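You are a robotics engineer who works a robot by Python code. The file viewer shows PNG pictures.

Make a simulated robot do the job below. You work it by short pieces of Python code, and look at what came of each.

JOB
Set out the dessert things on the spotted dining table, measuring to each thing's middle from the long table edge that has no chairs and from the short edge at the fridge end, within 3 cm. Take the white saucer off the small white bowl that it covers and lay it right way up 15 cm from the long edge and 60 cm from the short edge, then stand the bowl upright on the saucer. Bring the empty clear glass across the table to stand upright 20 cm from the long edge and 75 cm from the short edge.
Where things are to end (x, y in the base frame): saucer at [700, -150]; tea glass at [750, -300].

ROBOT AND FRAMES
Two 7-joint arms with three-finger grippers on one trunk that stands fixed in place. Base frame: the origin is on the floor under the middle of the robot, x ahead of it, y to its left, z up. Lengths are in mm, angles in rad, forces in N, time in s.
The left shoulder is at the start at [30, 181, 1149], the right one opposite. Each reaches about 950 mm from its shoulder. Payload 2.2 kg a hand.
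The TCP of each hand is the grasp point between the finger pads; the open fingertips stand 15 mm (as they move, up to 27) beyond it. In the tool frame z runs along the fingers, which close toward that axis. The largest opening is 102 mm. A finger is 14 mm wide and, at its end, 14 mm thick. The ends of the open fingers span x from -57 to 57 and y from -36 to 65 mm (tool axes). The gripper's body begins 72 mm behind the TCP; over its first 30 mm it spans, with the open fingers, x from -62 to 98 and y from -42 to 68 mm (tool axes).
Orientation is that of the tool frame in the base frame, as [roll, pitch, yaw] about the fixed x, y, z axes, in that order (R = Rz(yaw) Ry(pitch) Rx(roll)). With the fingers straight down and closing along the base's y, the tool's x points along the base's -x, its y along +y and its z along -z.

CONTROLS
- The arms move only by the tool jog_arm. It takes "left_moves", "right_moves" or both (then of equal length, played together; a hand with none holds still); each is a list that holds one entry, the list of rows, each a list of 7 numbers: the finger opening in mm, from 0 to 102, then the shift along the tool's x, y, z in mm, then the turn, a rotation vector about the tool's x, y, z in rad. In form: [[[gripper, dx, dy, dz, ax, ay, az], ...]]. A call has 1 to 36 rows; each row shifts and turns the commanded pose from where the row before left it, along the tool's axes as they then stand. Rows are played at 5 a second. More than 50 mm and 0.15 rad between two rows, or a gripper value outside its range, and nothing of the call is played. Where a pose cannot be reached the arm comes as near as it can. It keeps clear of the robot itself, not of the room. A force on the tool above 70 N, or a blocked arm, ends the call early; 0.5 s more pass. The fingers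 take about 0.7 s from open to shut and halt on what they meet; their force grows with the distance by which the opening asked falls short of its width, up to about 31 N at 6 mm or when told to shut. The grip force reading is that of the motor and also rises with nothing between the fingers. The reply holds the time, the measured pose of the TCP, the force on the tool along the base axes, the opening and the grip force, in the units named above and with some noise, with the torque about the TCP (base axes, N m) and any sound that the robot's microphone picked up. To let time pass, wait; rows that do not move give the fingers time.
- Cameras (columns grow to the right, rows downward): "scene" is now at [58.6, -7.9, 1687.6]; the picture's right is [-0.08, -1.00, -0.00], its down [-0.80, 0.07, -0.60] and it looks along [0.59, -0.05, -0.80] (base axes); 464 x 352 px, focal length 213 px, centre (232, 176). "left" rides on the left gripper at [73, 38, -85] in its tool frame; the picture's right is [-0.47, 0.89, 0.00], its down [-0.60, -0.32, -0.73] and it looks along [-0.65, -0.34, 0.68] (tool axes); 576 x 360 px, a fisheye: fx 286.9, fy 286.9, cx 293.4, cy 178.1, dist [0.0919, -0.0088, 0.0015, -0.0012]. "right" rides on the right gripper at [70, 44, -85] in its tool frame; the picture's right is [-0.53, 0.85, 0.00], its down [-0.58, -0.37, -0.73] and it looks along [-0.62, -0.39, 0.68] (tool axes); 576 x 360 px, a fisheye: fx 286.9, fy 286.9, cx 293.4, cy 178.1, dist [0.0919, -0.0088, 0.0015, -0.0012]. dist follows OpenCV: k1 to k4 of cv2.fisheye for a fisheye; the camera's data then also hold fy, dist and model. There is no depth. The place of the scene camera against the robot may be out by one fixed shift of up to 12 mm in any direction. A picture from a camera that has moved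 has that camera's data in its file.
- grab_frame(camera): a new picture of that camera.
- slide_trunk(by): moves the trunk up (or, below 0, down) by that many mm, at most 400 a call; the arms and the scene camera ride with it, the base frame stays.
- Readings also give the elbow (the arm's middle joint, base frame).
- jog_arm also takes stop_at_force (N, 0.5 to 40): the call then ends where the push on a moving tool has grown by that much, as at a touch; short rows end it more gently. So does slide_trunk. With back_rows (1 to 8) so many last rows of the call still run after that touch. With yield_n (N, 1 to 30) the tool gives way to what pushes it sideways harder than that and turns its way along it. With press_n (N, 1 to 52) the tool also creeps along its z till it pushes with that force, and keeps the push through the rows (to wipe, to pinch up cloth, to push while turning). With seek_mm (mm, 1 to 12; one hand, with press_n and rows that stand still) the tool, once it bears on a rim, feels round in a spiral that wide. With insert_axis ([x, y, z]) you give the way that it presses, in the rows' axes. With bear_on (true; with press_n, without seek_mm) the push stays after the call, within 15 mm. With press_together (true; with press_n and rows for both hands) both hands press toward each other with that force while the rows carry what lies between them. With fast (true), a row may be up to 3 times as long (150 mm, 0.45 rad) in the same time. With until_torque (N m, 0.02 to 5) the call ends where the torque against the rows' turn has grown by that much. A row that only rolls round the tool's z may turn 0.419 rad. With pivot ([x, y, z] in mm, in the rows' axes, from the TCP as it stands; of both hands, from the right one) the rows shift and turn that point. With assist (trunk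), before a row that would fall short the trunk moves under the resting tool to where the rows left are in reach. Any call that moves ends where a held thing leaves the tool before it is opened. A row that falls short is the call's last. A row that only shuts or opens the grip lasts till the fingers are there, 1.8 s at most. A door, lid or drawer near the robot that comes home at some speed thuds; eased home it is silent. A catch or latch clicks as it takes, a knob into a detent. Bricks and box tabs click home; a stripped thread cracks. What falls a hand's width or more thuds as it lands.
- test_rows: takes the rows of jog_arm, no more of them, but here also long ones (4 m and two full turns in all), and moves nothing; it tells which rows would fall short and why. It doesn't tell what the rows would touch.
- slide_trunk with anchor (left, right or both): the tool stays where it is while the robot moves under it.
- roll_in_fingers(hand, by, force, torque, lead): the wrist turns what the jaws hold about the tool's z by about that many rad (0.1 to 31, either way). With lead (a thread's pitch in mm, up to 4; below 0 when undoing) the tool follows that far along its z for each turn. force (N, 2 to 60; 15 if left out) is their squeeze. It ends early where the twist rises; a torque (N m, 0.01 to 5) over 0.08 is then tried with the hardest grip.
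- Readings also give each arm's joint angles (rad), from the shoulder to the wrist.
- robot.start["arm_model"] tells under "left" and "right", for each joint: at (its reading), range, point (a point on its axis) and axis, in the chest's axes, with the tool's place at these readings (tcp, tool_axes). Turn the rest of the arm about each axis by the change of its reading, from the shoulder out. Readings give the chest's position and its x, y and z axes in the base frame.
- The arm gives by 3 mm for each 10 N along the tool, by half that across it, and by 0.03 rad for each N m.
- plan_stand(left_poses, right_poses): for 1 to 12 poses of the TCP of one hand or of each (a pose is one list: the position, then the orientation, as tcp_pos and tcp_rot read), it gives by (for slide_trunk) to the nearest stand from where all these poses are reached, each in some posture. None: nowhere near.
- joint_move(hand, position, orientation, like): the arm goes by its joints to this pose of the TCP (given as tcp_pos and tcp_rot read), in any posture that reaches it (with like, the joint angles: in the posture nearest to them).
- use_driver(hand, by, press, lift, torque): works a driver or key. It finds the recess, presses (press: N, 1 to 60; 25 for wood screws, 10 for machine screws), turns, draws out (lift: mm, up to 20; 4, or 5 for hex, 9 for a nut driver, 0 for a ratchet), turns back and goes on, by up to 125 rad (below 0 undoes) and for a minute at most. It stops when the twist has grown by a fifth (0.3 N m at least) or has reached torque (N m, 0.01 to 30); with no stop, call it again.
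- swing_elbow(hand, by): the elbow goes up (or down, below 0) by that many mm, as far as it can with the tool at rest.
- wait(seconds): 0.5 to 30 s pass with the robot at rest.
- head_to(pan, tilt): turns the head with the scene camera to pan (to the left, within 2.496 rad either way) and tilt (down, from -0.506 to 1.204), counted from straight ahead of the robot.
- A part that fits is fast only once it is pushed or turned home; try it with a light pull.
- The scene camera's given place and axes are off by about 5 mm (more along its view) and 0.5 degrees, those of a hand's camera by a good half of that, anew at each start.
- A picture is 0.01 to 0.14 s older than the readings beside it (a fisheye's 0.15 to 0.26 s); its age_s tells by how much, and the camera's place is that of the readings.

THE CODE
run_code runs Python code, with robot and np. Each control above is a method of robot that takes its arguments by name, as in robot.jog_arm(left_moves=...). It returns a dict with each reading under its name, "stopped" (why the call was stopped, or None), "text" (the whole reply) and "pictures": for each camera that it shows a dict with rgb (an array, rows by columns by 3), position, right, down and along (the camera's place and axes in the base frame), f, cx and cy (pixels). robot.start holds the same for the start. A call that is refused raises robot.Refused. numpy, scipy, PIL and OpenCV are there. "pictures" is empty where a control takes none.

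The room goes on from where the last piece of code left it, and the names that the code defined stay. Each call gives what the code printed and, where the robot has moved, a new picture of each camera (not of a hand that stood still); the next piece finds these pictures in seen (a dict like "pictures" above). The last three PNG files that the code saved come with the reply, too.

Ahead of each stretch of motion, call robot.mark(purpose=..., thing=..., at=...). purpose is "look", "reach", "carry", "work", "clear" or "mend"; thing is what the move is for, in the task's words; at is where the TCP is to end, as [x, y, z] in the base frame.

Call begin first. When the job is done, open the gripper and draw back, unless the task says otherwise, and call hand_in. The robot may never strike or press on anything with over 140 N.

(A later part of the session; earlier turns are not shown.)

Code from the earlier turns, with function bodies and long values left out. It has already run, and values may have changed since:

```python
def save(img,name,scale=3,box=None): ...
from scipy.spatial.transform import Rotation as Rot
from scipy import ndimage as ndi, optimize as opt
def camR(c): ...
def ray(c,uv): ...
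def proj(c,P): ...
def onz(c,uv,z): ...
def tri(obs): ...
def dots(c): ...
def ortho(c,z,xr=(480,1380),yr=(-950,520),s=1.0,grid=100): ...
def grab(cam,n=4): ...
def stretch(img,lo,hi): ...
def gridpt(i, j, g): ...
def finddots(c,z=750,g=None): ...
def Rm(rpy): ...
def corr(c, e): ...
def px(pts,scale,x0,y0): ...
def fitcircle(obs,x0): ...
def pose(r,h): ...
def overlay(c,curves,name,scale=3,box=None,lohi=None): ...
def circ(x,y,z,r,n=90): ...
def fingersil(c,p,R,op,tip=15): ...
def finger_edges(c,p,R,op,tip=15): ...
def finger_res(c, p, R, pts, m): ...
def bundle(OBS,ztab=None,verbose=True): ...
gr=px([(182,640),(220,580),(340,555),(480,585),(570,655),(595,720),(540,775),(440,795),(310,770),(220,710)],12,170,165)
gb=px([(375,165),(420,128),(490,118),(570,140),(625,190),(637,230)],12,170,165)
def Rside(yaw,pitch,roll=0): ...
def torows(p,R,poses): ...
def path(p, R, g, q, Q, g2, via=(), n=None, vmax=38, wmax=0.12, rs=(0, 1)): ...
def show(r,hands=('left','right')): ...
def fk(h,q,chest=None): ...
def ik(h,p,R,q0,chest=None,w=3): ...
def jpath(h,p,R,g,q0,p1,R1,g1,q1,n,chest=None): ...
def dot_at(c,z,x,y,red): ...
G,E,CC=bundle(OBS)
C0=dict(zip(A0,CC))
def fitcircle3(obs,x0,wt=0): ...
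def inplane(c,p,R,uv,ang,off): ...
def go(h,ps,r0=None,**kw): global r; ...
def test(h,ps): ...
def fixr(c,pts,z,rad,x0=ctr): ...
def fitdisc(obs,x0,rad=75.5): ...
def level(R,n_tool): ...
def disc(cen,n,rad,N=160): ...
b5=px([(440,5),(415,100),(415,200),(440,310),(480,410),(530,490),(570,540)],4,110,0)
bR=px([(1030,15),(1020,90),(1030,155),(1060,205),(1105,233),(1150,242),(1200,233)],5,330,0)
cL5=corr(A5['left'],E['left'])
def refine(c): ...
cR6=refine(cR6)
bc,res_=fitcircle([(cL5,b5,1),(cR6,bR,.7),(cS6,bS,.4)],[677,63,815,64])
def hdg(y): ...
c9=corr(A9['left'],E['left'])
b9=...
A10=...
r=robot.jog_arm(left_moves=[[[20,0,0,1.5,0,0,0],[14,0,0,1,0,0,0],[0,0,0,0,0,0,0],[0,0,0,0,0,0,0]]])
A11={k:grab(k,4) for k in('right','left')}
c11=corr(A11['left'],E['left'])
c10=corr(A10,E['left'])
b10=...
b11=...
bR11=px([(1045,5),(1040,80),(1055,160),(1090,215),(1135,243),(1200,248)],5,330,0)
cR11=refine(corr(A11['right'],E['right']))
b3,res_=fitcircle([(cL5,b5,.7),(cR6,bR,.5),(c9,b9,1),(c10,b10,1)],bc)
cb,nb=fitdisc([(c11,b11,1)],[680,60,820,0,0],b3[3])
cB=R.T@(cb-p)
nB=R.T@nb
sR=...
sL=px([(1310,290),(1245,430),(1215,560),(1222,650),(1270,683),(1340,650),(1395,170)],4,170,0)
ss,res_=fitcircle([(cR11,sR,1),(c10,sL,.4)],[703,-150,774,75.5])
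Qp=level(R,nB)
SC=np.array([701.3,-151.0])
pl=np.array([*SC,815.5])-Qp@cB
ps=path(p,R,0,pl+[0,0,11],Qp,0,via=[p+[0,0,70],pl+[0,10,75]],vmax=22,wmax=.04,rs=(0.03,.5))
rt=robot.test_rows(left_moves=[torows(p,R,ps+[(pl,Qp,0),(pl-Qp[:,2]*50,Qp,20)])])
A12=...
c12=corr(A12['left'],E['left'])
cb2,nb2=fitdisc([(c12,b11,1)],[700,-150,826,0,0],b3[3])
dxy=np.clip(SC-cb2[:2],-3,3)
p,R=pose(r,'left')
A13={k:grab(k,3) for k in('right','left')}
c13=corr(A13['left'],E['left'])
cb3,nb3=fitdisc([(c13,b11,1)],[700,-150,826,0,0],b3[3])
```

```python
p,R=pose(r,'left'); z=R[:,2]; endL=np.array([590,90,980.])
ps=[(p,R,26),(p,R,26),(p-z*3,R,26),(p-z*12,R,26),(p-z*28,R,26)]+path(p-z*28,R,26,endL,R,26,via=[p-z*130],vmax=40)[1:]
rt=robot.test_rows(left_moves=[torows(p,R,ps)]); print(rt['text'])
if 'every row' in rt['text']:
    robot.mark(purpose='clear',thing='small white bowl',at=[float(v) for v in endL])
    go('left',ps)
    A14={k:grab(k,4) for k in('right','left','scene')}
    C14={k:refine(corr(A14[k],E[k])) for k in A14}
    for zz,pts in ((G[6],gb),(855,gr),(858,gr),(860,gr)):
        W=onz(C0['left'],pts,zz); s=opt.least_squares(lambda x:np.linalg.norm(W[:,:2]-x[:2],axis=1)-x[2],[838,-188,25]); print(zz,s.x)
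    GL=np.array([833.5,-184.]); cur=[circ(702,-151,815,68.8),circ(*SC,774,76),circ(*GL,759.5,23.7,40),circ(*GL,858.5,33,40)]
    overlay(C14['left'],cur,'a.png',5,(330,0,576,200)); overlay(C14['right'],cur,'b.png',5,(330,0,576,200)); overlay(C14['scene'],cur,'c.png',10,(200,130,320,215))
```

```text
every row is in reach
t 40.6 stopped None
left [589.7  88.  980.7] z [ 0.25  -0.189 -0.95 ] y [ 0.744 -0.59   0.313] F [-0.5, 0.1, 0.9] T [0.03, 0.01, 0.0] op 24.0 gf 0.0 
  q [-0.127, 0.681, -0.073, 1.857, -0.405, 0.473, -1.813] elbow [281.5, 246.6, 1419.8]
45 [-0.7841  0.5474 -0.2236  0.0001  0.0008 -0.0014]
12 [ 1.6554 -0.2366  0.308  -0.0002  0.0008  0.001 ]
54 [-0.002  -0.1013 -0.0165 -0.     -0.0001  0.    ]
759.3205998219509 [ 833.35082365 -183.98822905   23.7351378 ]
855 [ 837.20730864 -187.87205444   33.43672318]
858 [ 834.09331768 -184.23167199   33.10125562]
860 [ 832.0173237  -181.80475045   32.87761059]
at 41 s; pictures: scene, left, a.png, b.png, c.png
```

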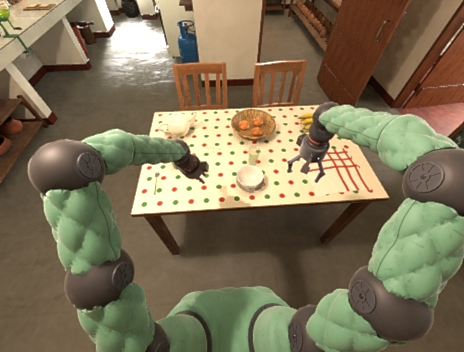

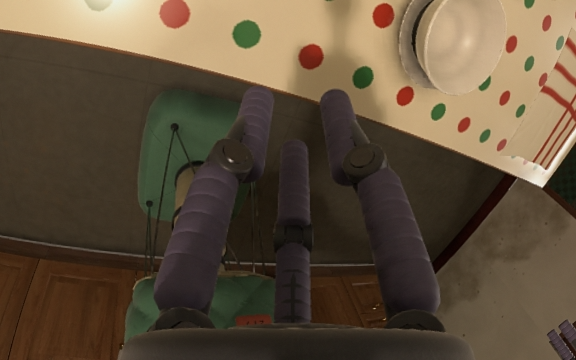

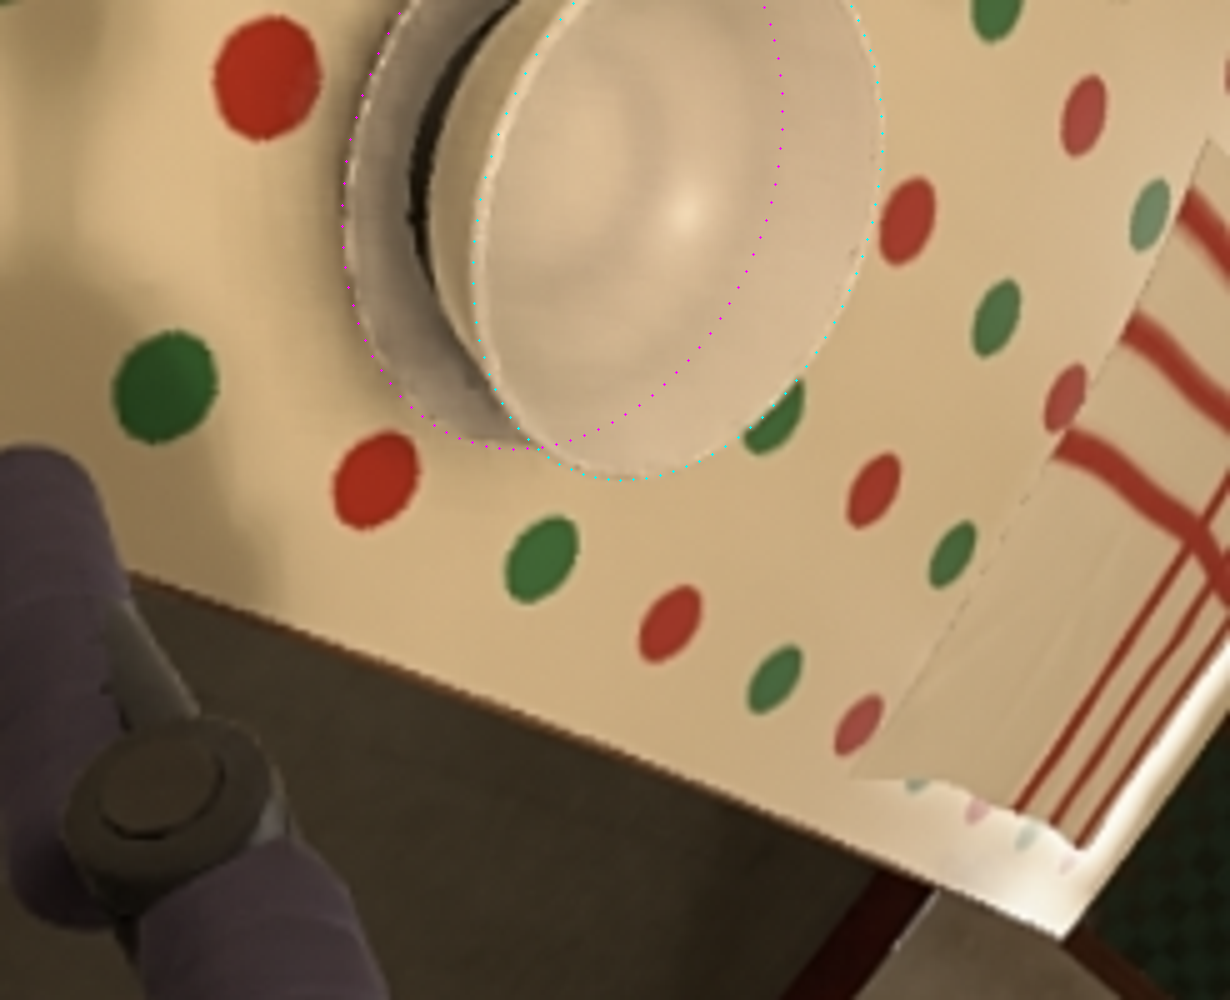

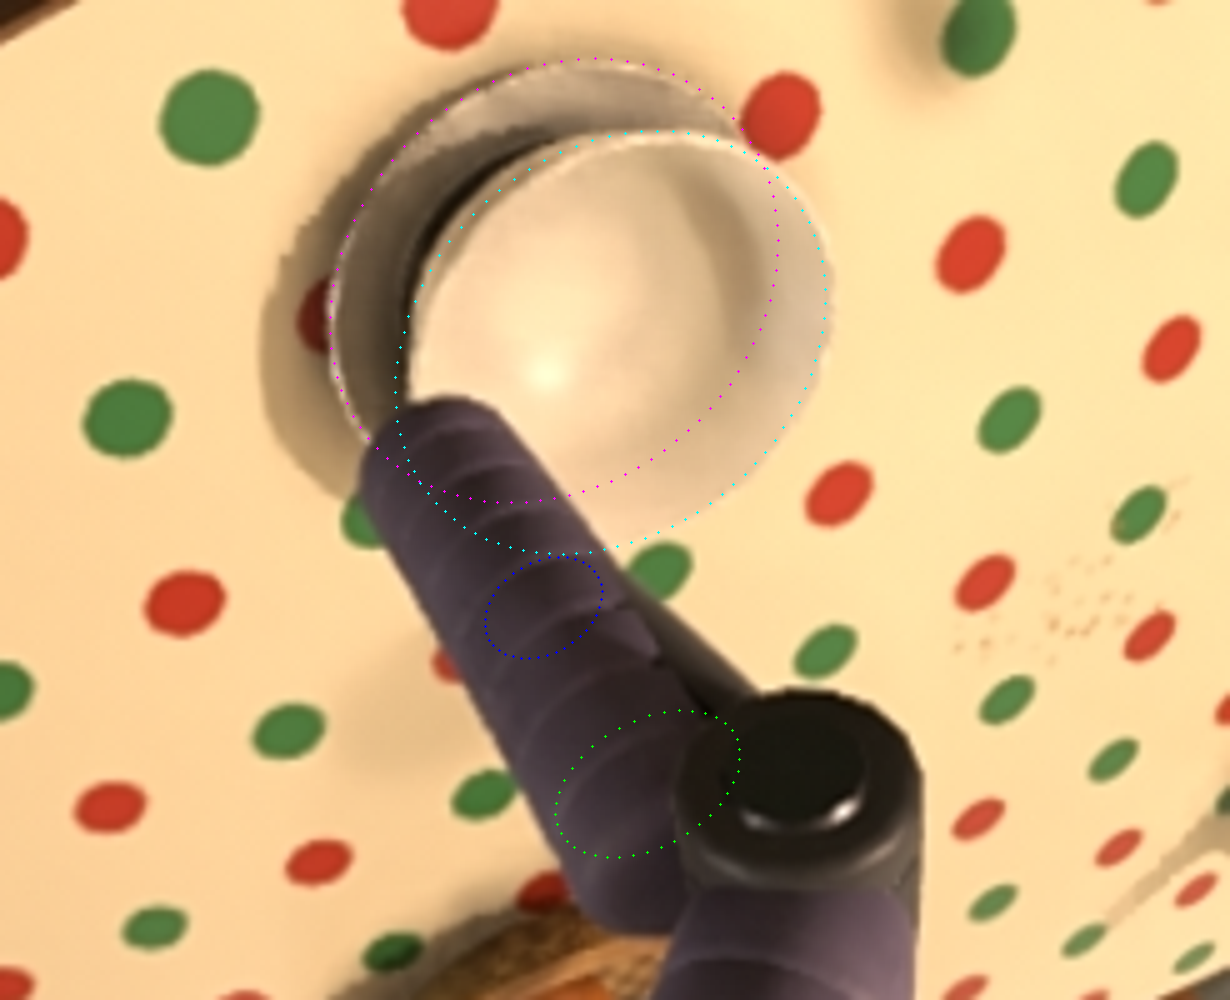

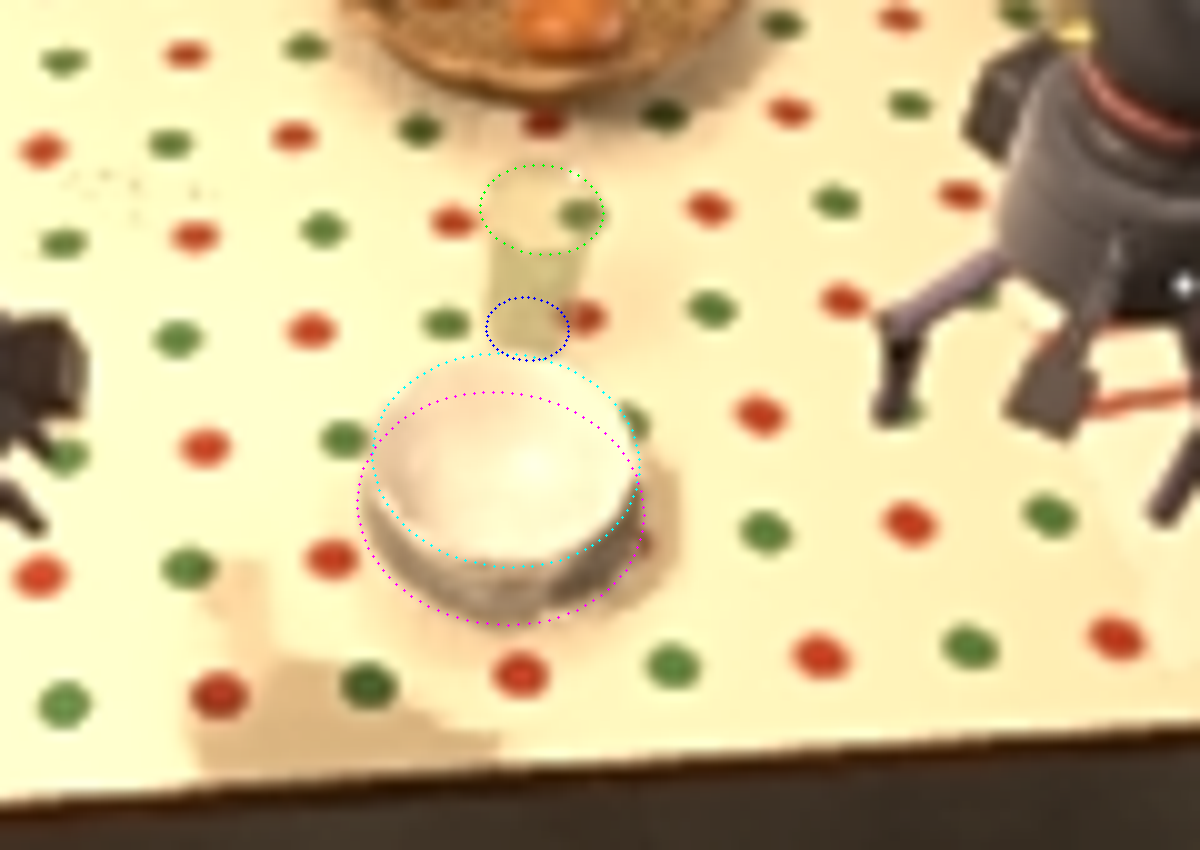

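```python
pR,RR=pose(r,'right')
for pitch in (85,75,70,65,60,55,50):
    F=Rside(15,pitch); Qr=Rside(15,pitch,-120)
    g_=np.array([*GL,831.])+F[:,1]*21.5-F[:,2]*5; pg=g_+[750-GL[0],-300-GL[1],0]
    ps=path(pR,RR,100,g_-F[:,2]*65,Qr,100,via=[g_-F[:,2]*200])+[(g_,Qr,100),(g_+[0,0,30],Qr,70),(pg+[0,0,30],Qr,70),(pg,Qr,70),(pg-F[:,2]*100,Qr,100)]
    q,e=ik('right',g_,Qr,np.array(r['right_joint angles']))
    print(pitch,np.round(g_),np.round(q,2),robot.test_rows(right_moves=[torows(pR,RR,ps)])['text'])
```

```text
85 [ 854. -179.  838.] [ 0.04  1.67 -0.2   0.31 -0.34  1.14 -0.75] right hand would fall short: row 10, 11, 12, 13, 14, 15, 16, 17, 18, 19 (row 10: the arm is stretched; short by 26.0 mm and 0.052 rad; another posture of the arm reaches the last pose; with assist the robot looks for a place from which the rows are in reach)
75 [ 852. -179.  841.] [ 0.06  1.68 -0.2   0.31 -0.29  1.02 -0.78] right hand would fall short: row 11, 12, 13, 14, 15, 16, 17 (row 11: the arm is stretched; short by 9.0 mm and 0.017 rad; another posture of the arm reaches the last pose; with assist the robot looks for a place from which the rows are in reach)
70 [ 851. -179.  843.] [ 0.07  1.68 -0.2   0.31 -0.26  0.96 -0.81] right hand would fall short: row 15, 16 (row 15: the arm is stretched; short by 55.0 mm and 0.0 rad; another posture of the arm reaches the last pose; with assist the robot looks for a place from which the rows are in reach)
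65 [ 850. -180.  845.] [ 0.08  1.67 -0.19  0.32 -0.23  0.89 -0.83] right hand would fall short: row 15 (row 15: the arm is stretched; short by 11.0 mm and 0.0 rad; another posture of the arm reaches the last pose; with assist the robot looks for a place from which the rows are in reach)
60 [ 849. -180.  846.] [ 0.09  1.48 -0.06  0.55 -0.22  0.66 -0.83] every row is in reach
55 [ 848. -180.  847.] [ 0.1   1.35  0.03  0.7  -0.19  0.47 -0.85] every row is in reach
50 [ 846. -181.  849.] [ 0.11  1.28  0.09  0.8  -0.12  0.3  -0.92] every row is in reach
at 41 s; pictures: scene
```

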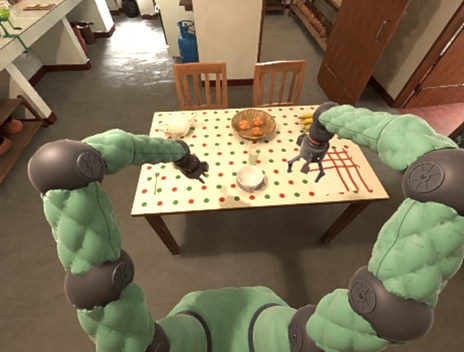

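```python
F=Rside(18,55); Qr=Rside(18,55,-120)
gg=np.array([*GL,831.])+F[:,1]*21.5-F[:,2]*5
ps=path(pR,RR,100,gg-F[:,2]*68,Qr,100,via=[gg-F[:,2]*190],vmax=36)
rt=robot.test_rows(right_moves=[torows(pR,RR,ps+[(gg,Qr,100),(gg+[0,0,30],Qr,70)])]); print(rt['text'])
if 'every row' in rt['text']:
    robot.mark(purpose='reach',thing='empty clear glass',at=[float(v) for v in gg])
    go('right',ps); r15=r
    A15=grab('right',5); c15=corr(A15,E['right'])
    overlay(c15,[circ(*GL,759.5,23.7,60),circ(*GL,858.5,33,60)],'a.png',4,(130,0,470,230))
    save(stretch(A15['rgb'],70,250),'b.png',6,(200,0,400,170))
```

```text
every row is in reach
t 44.9 stopped None
right [ 809.  -192.   903.3] z [ 0.541  0.177 -0.822] y [-0.658  0.698 -0.283] F [1.1, -0.4, -0.9] T [0.0, 0.02, 0.01] op 99.4 gf 0.0 
  q [0.099, 1.016, 0.178, 0.981, -0.162, 0.382, -0.908] elbow [371.4, -259.7, 1260.4]
at 45 s; pictures: scene, right, a.png, b.png
```

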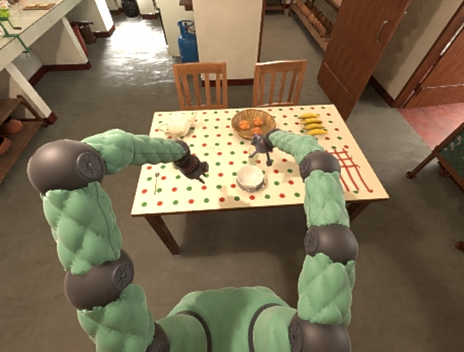

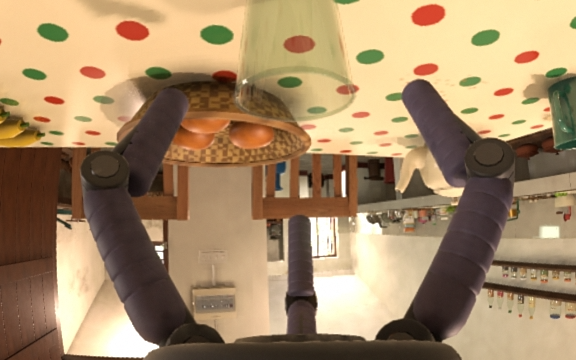

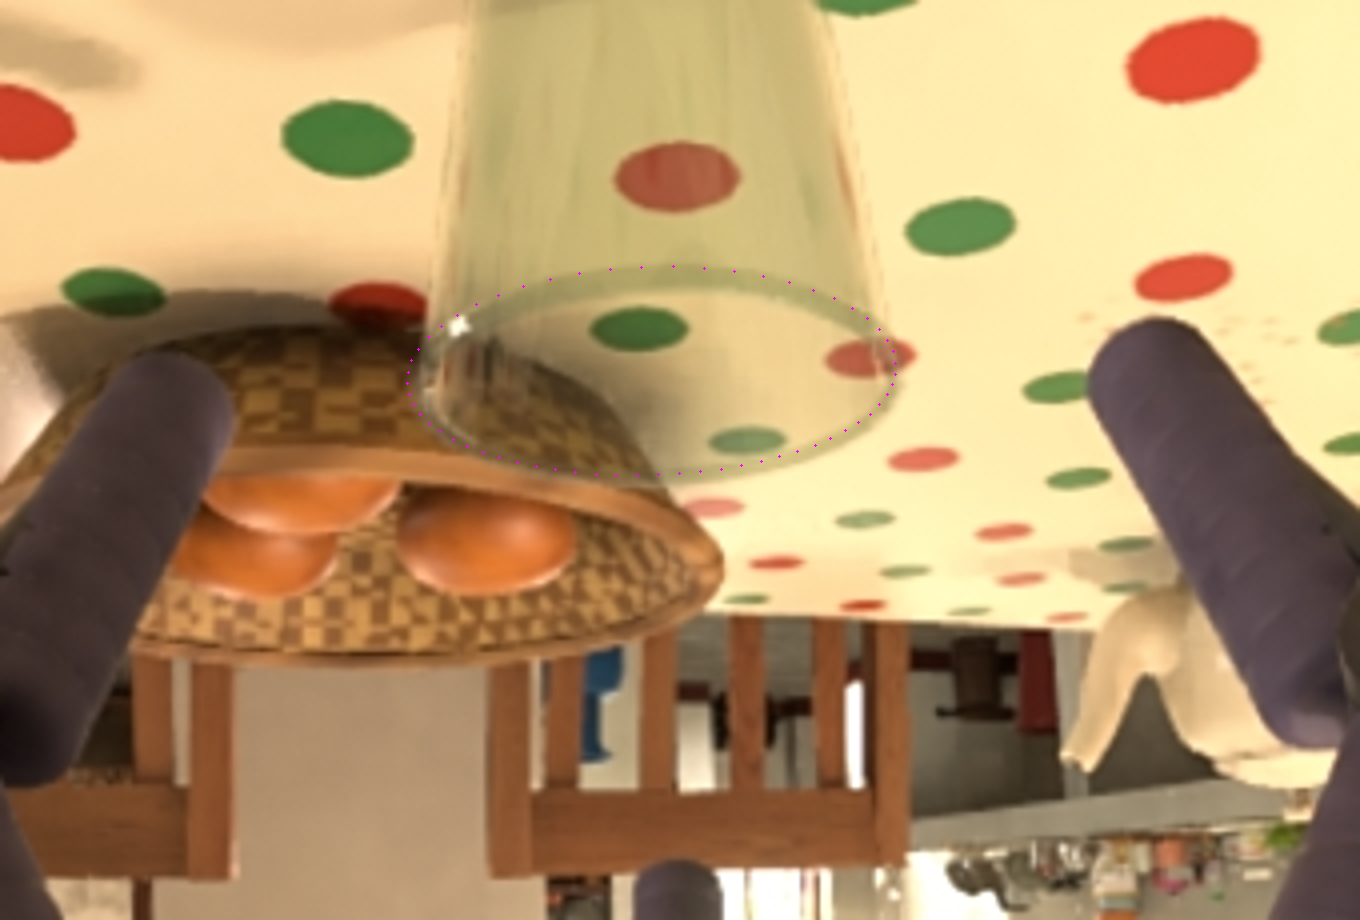

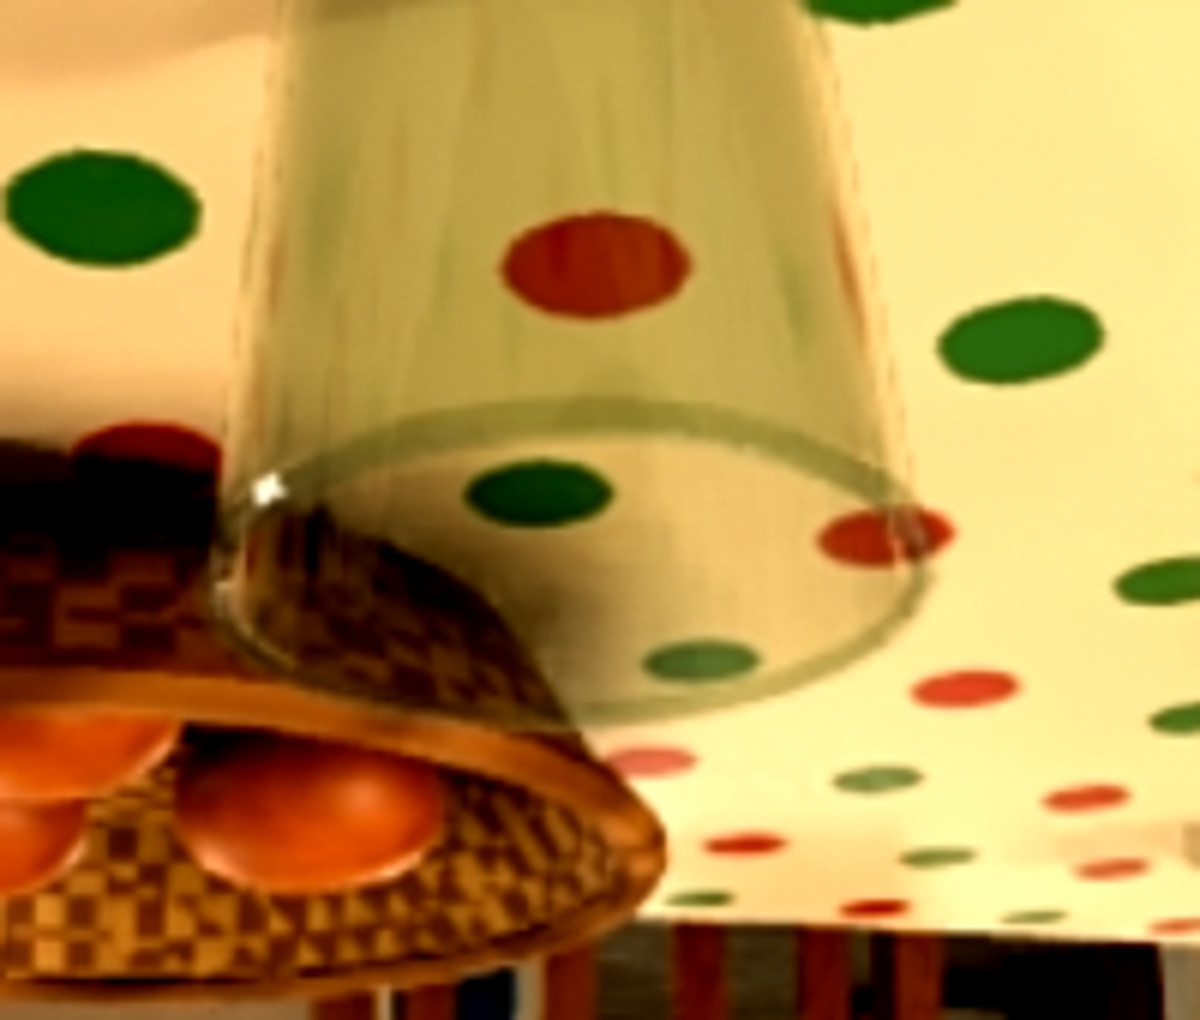

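```python
p,R=pose(r,'right'); gg2=gg+F[:,0]*0.6
go('right',path(p,R,100,gg2,Qr,94,n=7),stop_at_force=4)
if r['stopped'] is None:
    r=robot.jog_arm(right_moves=[[[84,0,0,0,0,0,0],[76,0,0,0,0,0,0],[65,0,0,0,0,0,0],[65,0,0,0,0,0,0]]]); show(r,('right',))
A16={k:grab(k,4) for k in('right','scene')}; c16=corr(A16['right'],E['right'])
overlay(c16,[circ(*GL,759.5,23.7,60),circ(*GL,858.5,33,60),circ(*GL,831,30.4,60)],'a.png',4,(130,0,470,230))
```

```text
t 48.4 stopped None
right [ 848.  -177.4  848.1] z [ 0.546  0.179 -0.818] y [-0.656  0.698 -0.285] F [0.7, 0.3, -0.2] T [0.0, 0.01, 0.03] op 93.6 gf 0.2 
  q [0.103, 1.314, 0.072, 0.689, -0.124, 0.475, -0.953] elbow [402.5, -234.1, 1178.2]
t 50.3 stopped None
right [ 847.6 -177.9  848.2] z [ 0.551  0.177 -0.816] y [-0.654  0.698 -0.291] F [-0.5, 0.5, -0.3] T [0.03, -0.05, 0.01] op 68.0 gf 27.6 
  q [0.105, 1.307, 0.079, 0.698, -0.122, 0.463, -0.956] elbow [400.2, -232.8, 1180.2]
at 50 s; pictures: scene, right, a.png
```

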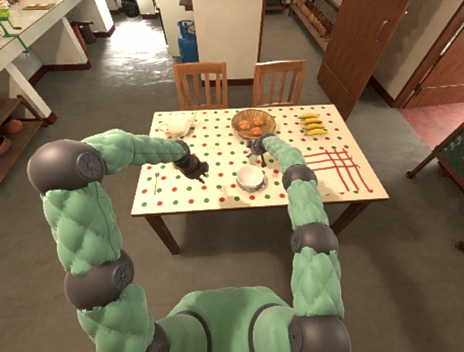

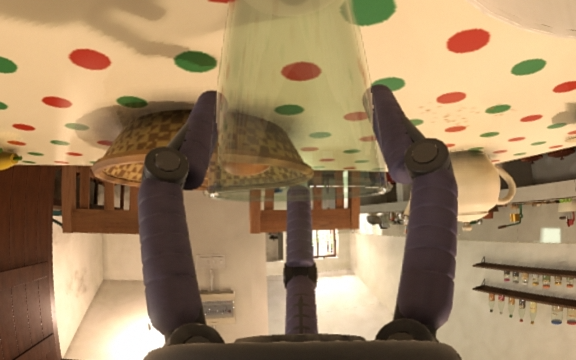

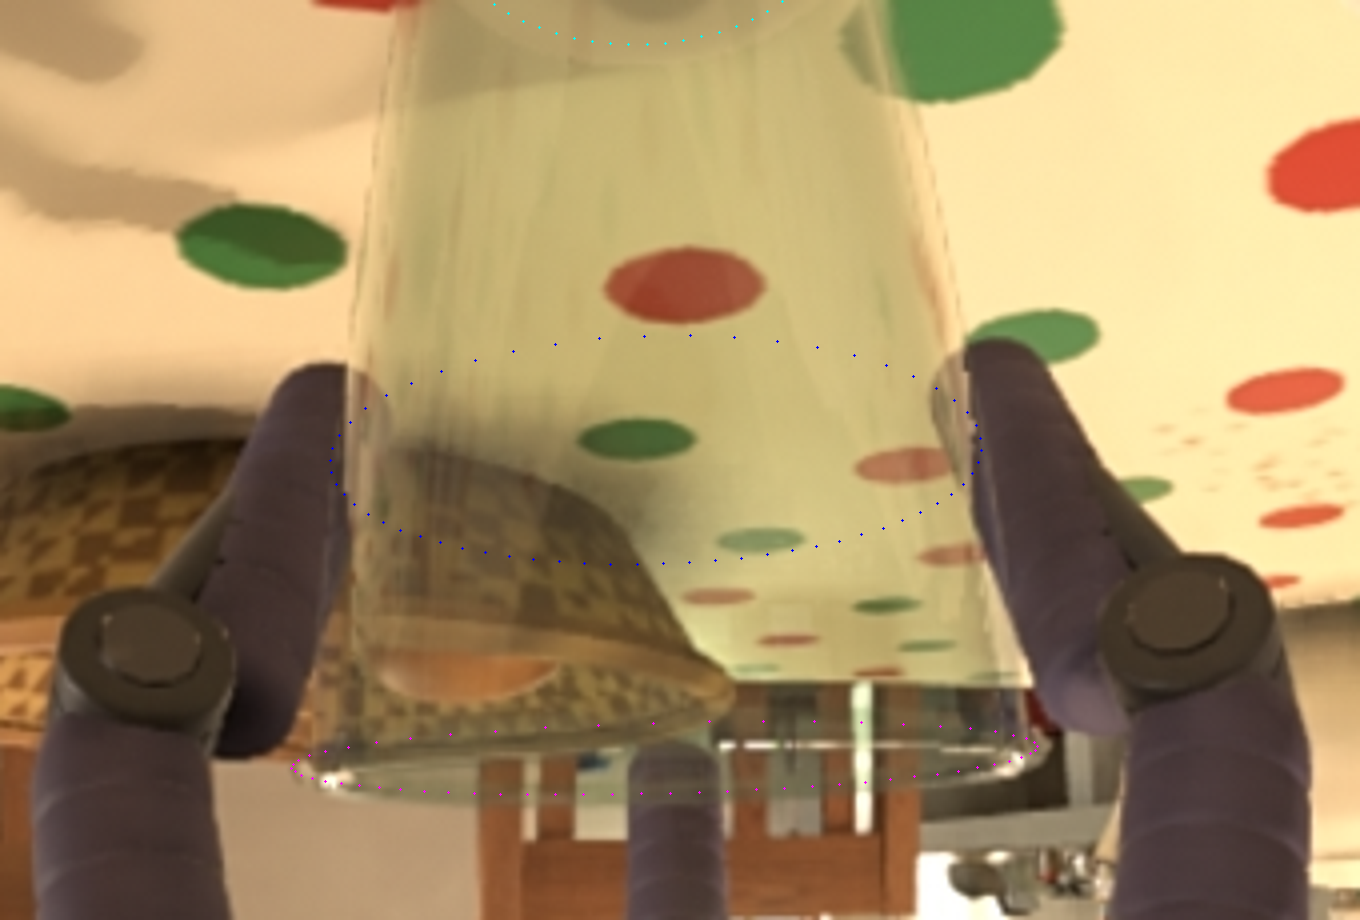

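```python
p,R=pose(r,'right'); pgr=p.copy(); pl=p+[750-GL[0],-300-GL[1],0]
ps=path(p,R,65,pl+[0,0,7],R,65,via=[p+[0,-15,45],pl+[20,5,50]],vmax=16)
rt=robot.test_rows(right_moves=[torows(p,R,ps)]); print(rt['text'])
if 'every row' in rt['text']:
    robot.mark(purpose='carry',thing='empty clear glass',at=[float(v) for v in pl])
    go('right',ps)
    A17={k:grab(k,4) for k in('right','left')}; c17=corr(A17['right'],E['right'])
    overlay(c17,[circ(750,-300,766.5,23.7,60),circ(750,-300,865.5,33,60)],'a.png',4,(130,0,470,230))
    overlay(corr(A17['left'],E['left']),[circ(750,-300,766.5,23.7,40),circ(750,-300,865.5,33,40)],'b.png',8,(456,0,576,100))
```

```text
every row is in reach
t 53.8 stopped None
right [ 767.1 -296.3  877.4] z [ 0.56   0.184 -0.808] y [-0.648  0.704 -0.289] F [-0.2, 4.7, 32.7] T [0.63, 0.39, -0.05] op 71.6 gf 30.5 
  q [0.284, 0.922, 0.232, 1.068, 0.19, 0.321, -1.382] elbow [353.1, -326.0, 1261.7]
at 54 s; pictures: scene, right, a.png, b.png
```

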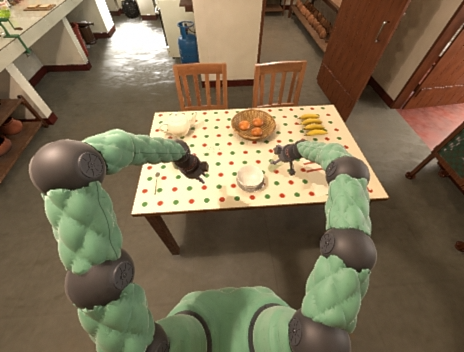

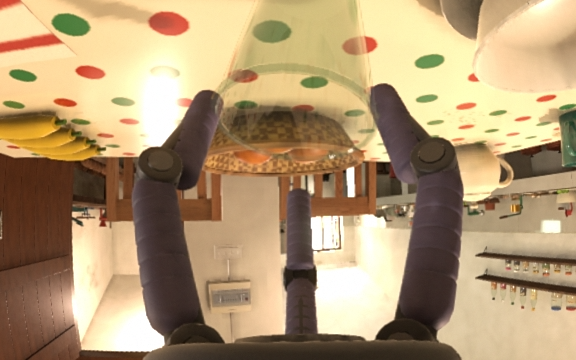

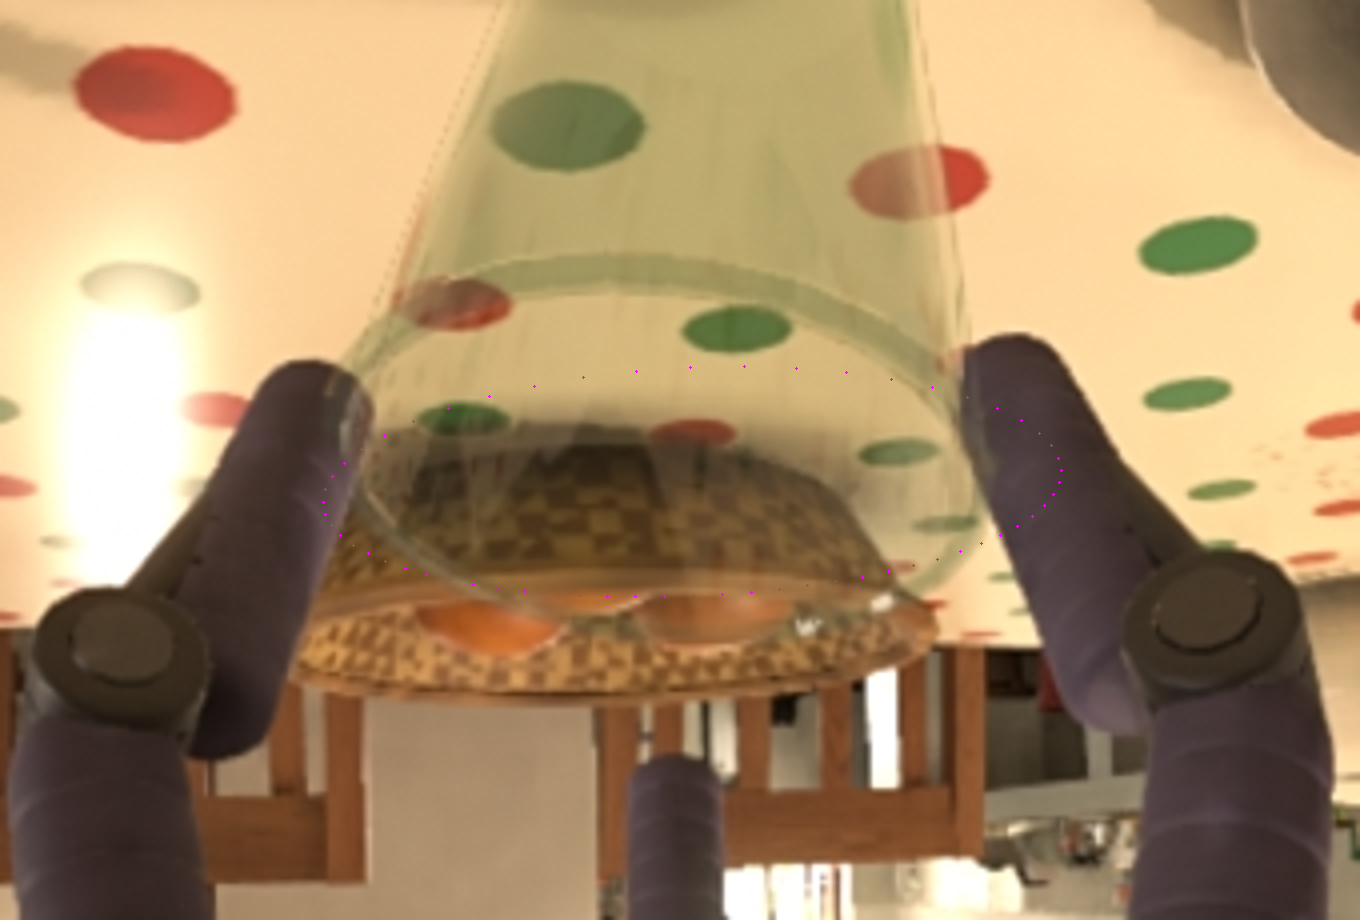

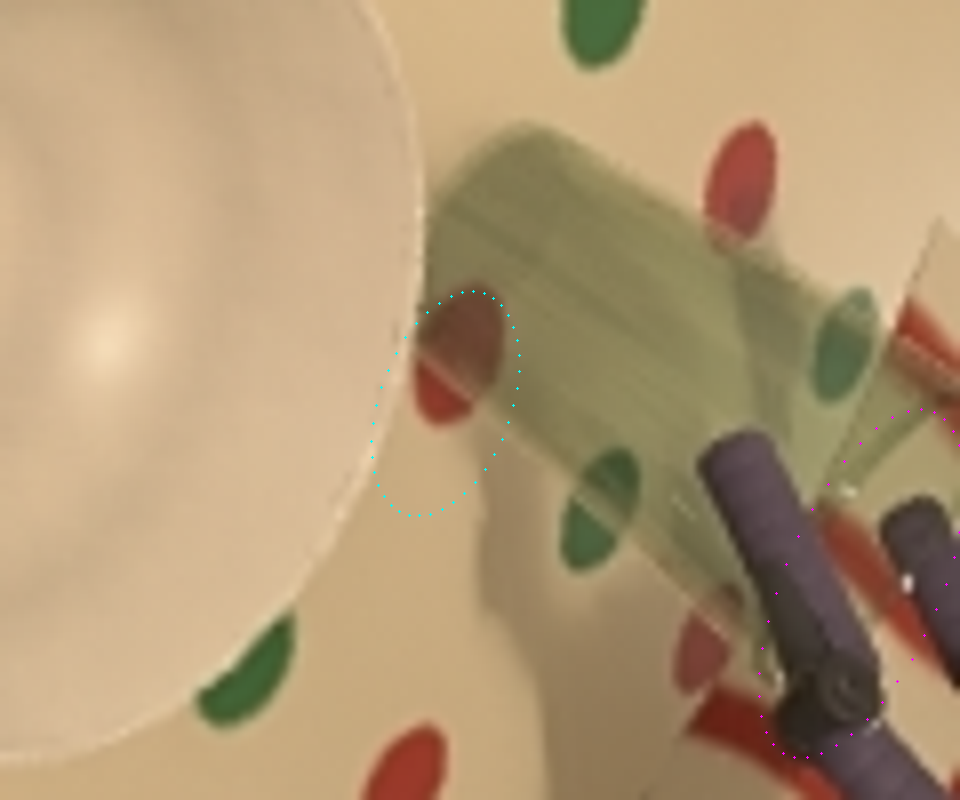

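```python
print(r['text'])
cL17=refine(corr(A17['left'],E['left']))
g17=px([(325,400),(360,335),(440,285),(540,257),(630,251),(760,270),(870,315),(950,375),(997,450),(990,520),(940,580),(860,615),(700,640),(560,625),(450,585),(360,510)],4,130,0)
gL17=px([(935,405),(880,425),(835,475),(775,680),(758,660)],8,456,0)
cg,ng=fitdisc([(c17,g17,1)],[750,-300,865,.2,0],33)
fitdisc([(c17,g17,1),(cL17,gL17,.3)],[750,-300,865,.2,0],33)
p,R=pose(r,'right'); Fn=R@Rot.from_euler('z',120,degrees=True).as_matrix()
print('rim in hand',Fn.T@(cg-p),Fn.T@ng,'base',cg-99*ng, 'lowest',(cg-99*ng)[2]-23.7*np.hypot(*ng[:2]))
cur=[disc(cg,ng,33,60),disc(cg-99*ng,ng,23.7,50)]
overlay(c17,cur,'a.png',4,(130,0,470,230)); overlay(cL17,cur,'b.png',8,(456,0,576,100))
```

```text
t: 53.8
left_tcp_pos: [588.8, 91.1, 981.6]
left_tcp_rot: [2.822, -0.007, 0.906]
left_wrist_force: [0.0, -0.3, -0.4]
left_wrist_torque: [0.01, 0.02, 0.03]
left_opening: 24.0
left_grasp_force: 0.0
left_joint angles: [-0.126, 0.686, -0.073, 1.85, -0.403, 0.475, -1.817]
left_elbow: [283.1, 246.4, 1418.4]
right_tcp_pos: [767.1, -296.3, 877.4]
right_tcp_rot: [-2.798, 0.539, -2.216]
right_wrist_force: [-0.2, 4.7, 32.7]
right_wrist_torque: [0.63, 0.39, -0.05]
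right_opening: 71.6
right_grasp_force: 30.5
right_joint angles: [0.284, 0.922, 0.232, 1.068, 0.19, 0.321, -1.382]
right_elbow: [353.1, -326.0, 1261.7]
right joints allow a turn about the tool's z of: [4.363, -1.571]
trunk travel left (down, up): [-232.0, 308.0]
chest position: [0.3, 1.7, 1147.0]
chest axes: [[1.0, -0.0001, -0.0008], [0.0001, 1.0, -0.0011], [0.0008, 0.0011, 1.0]]
head pan, tilt: [-0.084, 0.929]
7 [ 0.3658 -0.4515  0.4988 -0.0002 -0.0013  0.0017]
centre [ 758.  -301.   860.9] normal [-0.215 -0.191  0.958] tilt 16.7 res [-0.   0.2  0.   0.1  0.1 -0.1 -0.3 -0.2  0.2  0.2  0.4 -0.5 -0.2  0.4  0.3 -0.6]
centre [ 758.6 -300.6  860.6] normal [-0.222 -0.184  0.957] tilt 16.8 res [ 0.4  0.6  0.3  0.2  0.1 -0.2 -0.5 -0.4  0.2  0.4  0.7 -0.2 -0.2  0.3  0.2 -0.5 -1.1  1.   0.8  0.3 -0.7]
rim in hand [ -1.81721458 -17.89463019   7.38532249] [-0.11106939  0.35234591 -0.92925559] base [ 779.25030789 -282.06675232  766.06205275] lowest 759.2461994052967
at 54 s; pictures: a.png, b.png
```

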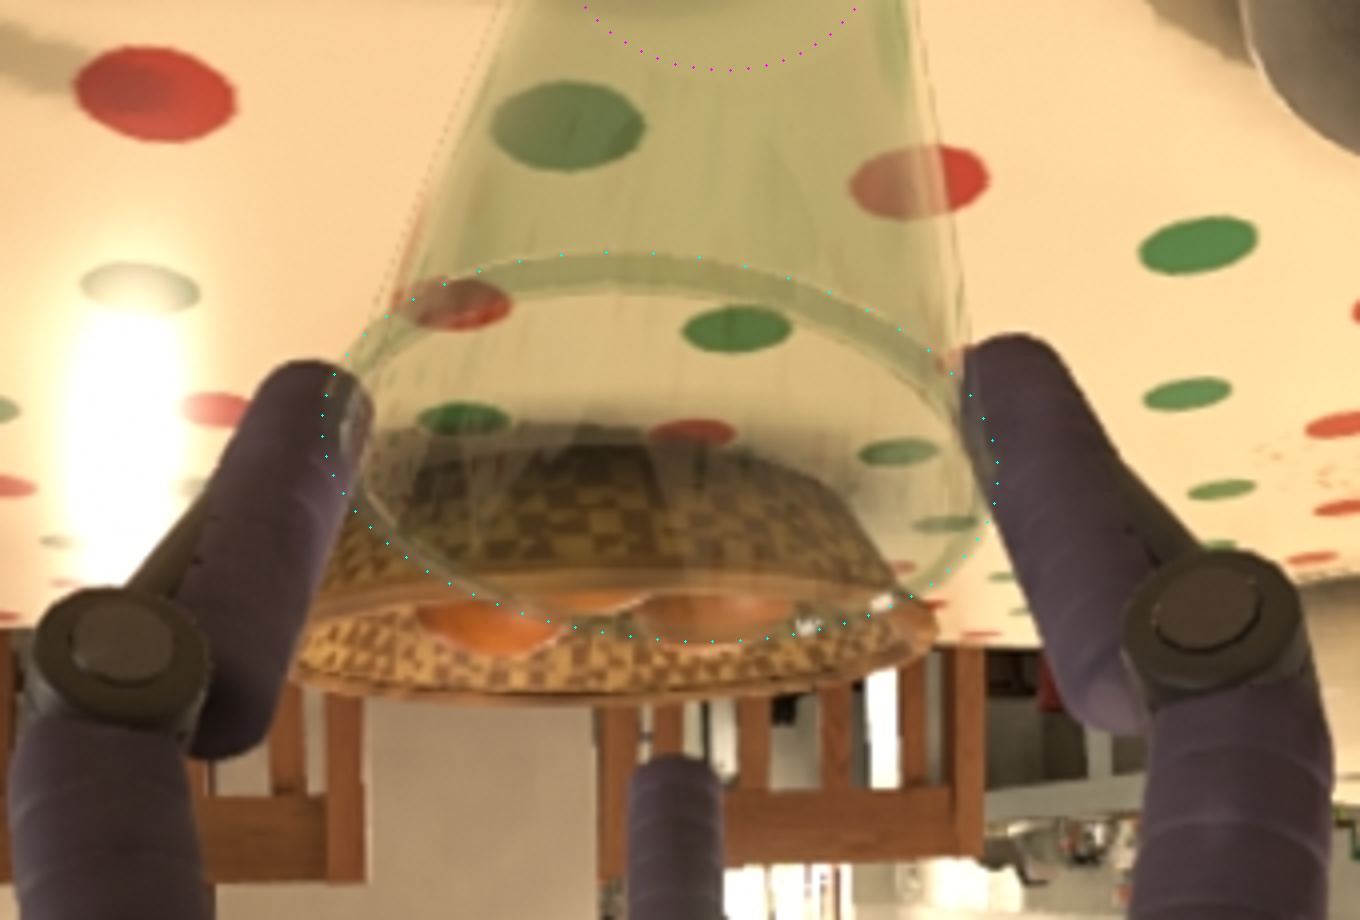

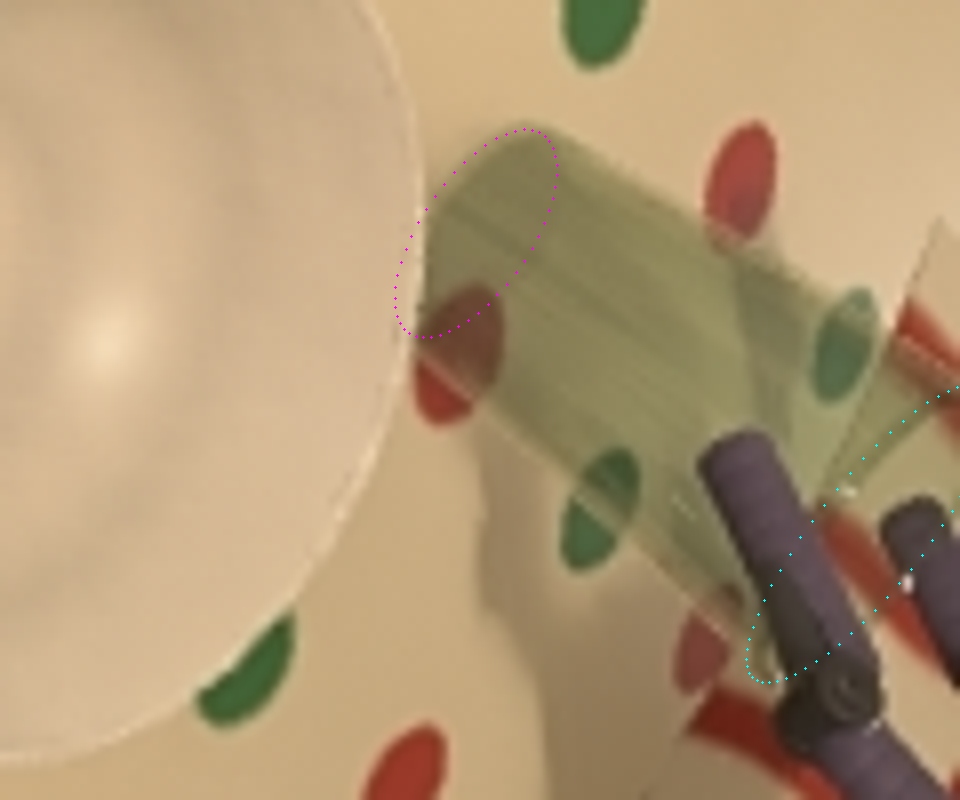

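```python
robot.mark(purpose='mend',thing='empty clear glass',at=[762.,-295.,872.])
p,R=pose(r,'right')
go('right',[(p+[0,0,d],R,55) for d in (5,11,17,22,25,27)])
A18={k:grab(k,4) for k in('right','left')}; c18=corr(A18['right'],E['right'])
cg,ng=fitdisc([(c18,g17,1)],[750,-300,865,.2,0],33); print('lowest',(cg-99*ng)[2]-23.7*np.hypot(*ng[:2]))
cur=[disc(cg,ng,33,60),disc(cg-99*ng,ng,23.7,50)]
overlay(c18,cur,'a.png',4,(130,0,470,230)); overlay(corr(A18['left'],E['left']),cur,'b.png',8,(456,0,576,100))
```

```text
t 55.5 stopped None
right [ 763.9 -293.8  881.5] z [ 0.548  0.178 -0.817] y [-0.659  0.694 -0.291] F [0.0, 1.2, -0.3] T [-0.03, 0.04, 0.01] op 71.1 gf 31.3 
  q [0.274, 0.892, 0.237, 1.1, 0.126, 0.318, -1.328] elbow [348.7, -321.9, 1271.0]
centre [ 754.1 -299.5  864.5] normal [-0.2   -0.178  0.964] tilt 15.5 res [-0.   0.2  0.   0.1  0.1 -0.1 -0.3 -0.2  0.2  0.2  0.4 -0.5 -0.2  0.4  0.3 -0.6]
lowest 762.8145506394263
at 56 s; pictures: scene, right, a.png, b.png
```

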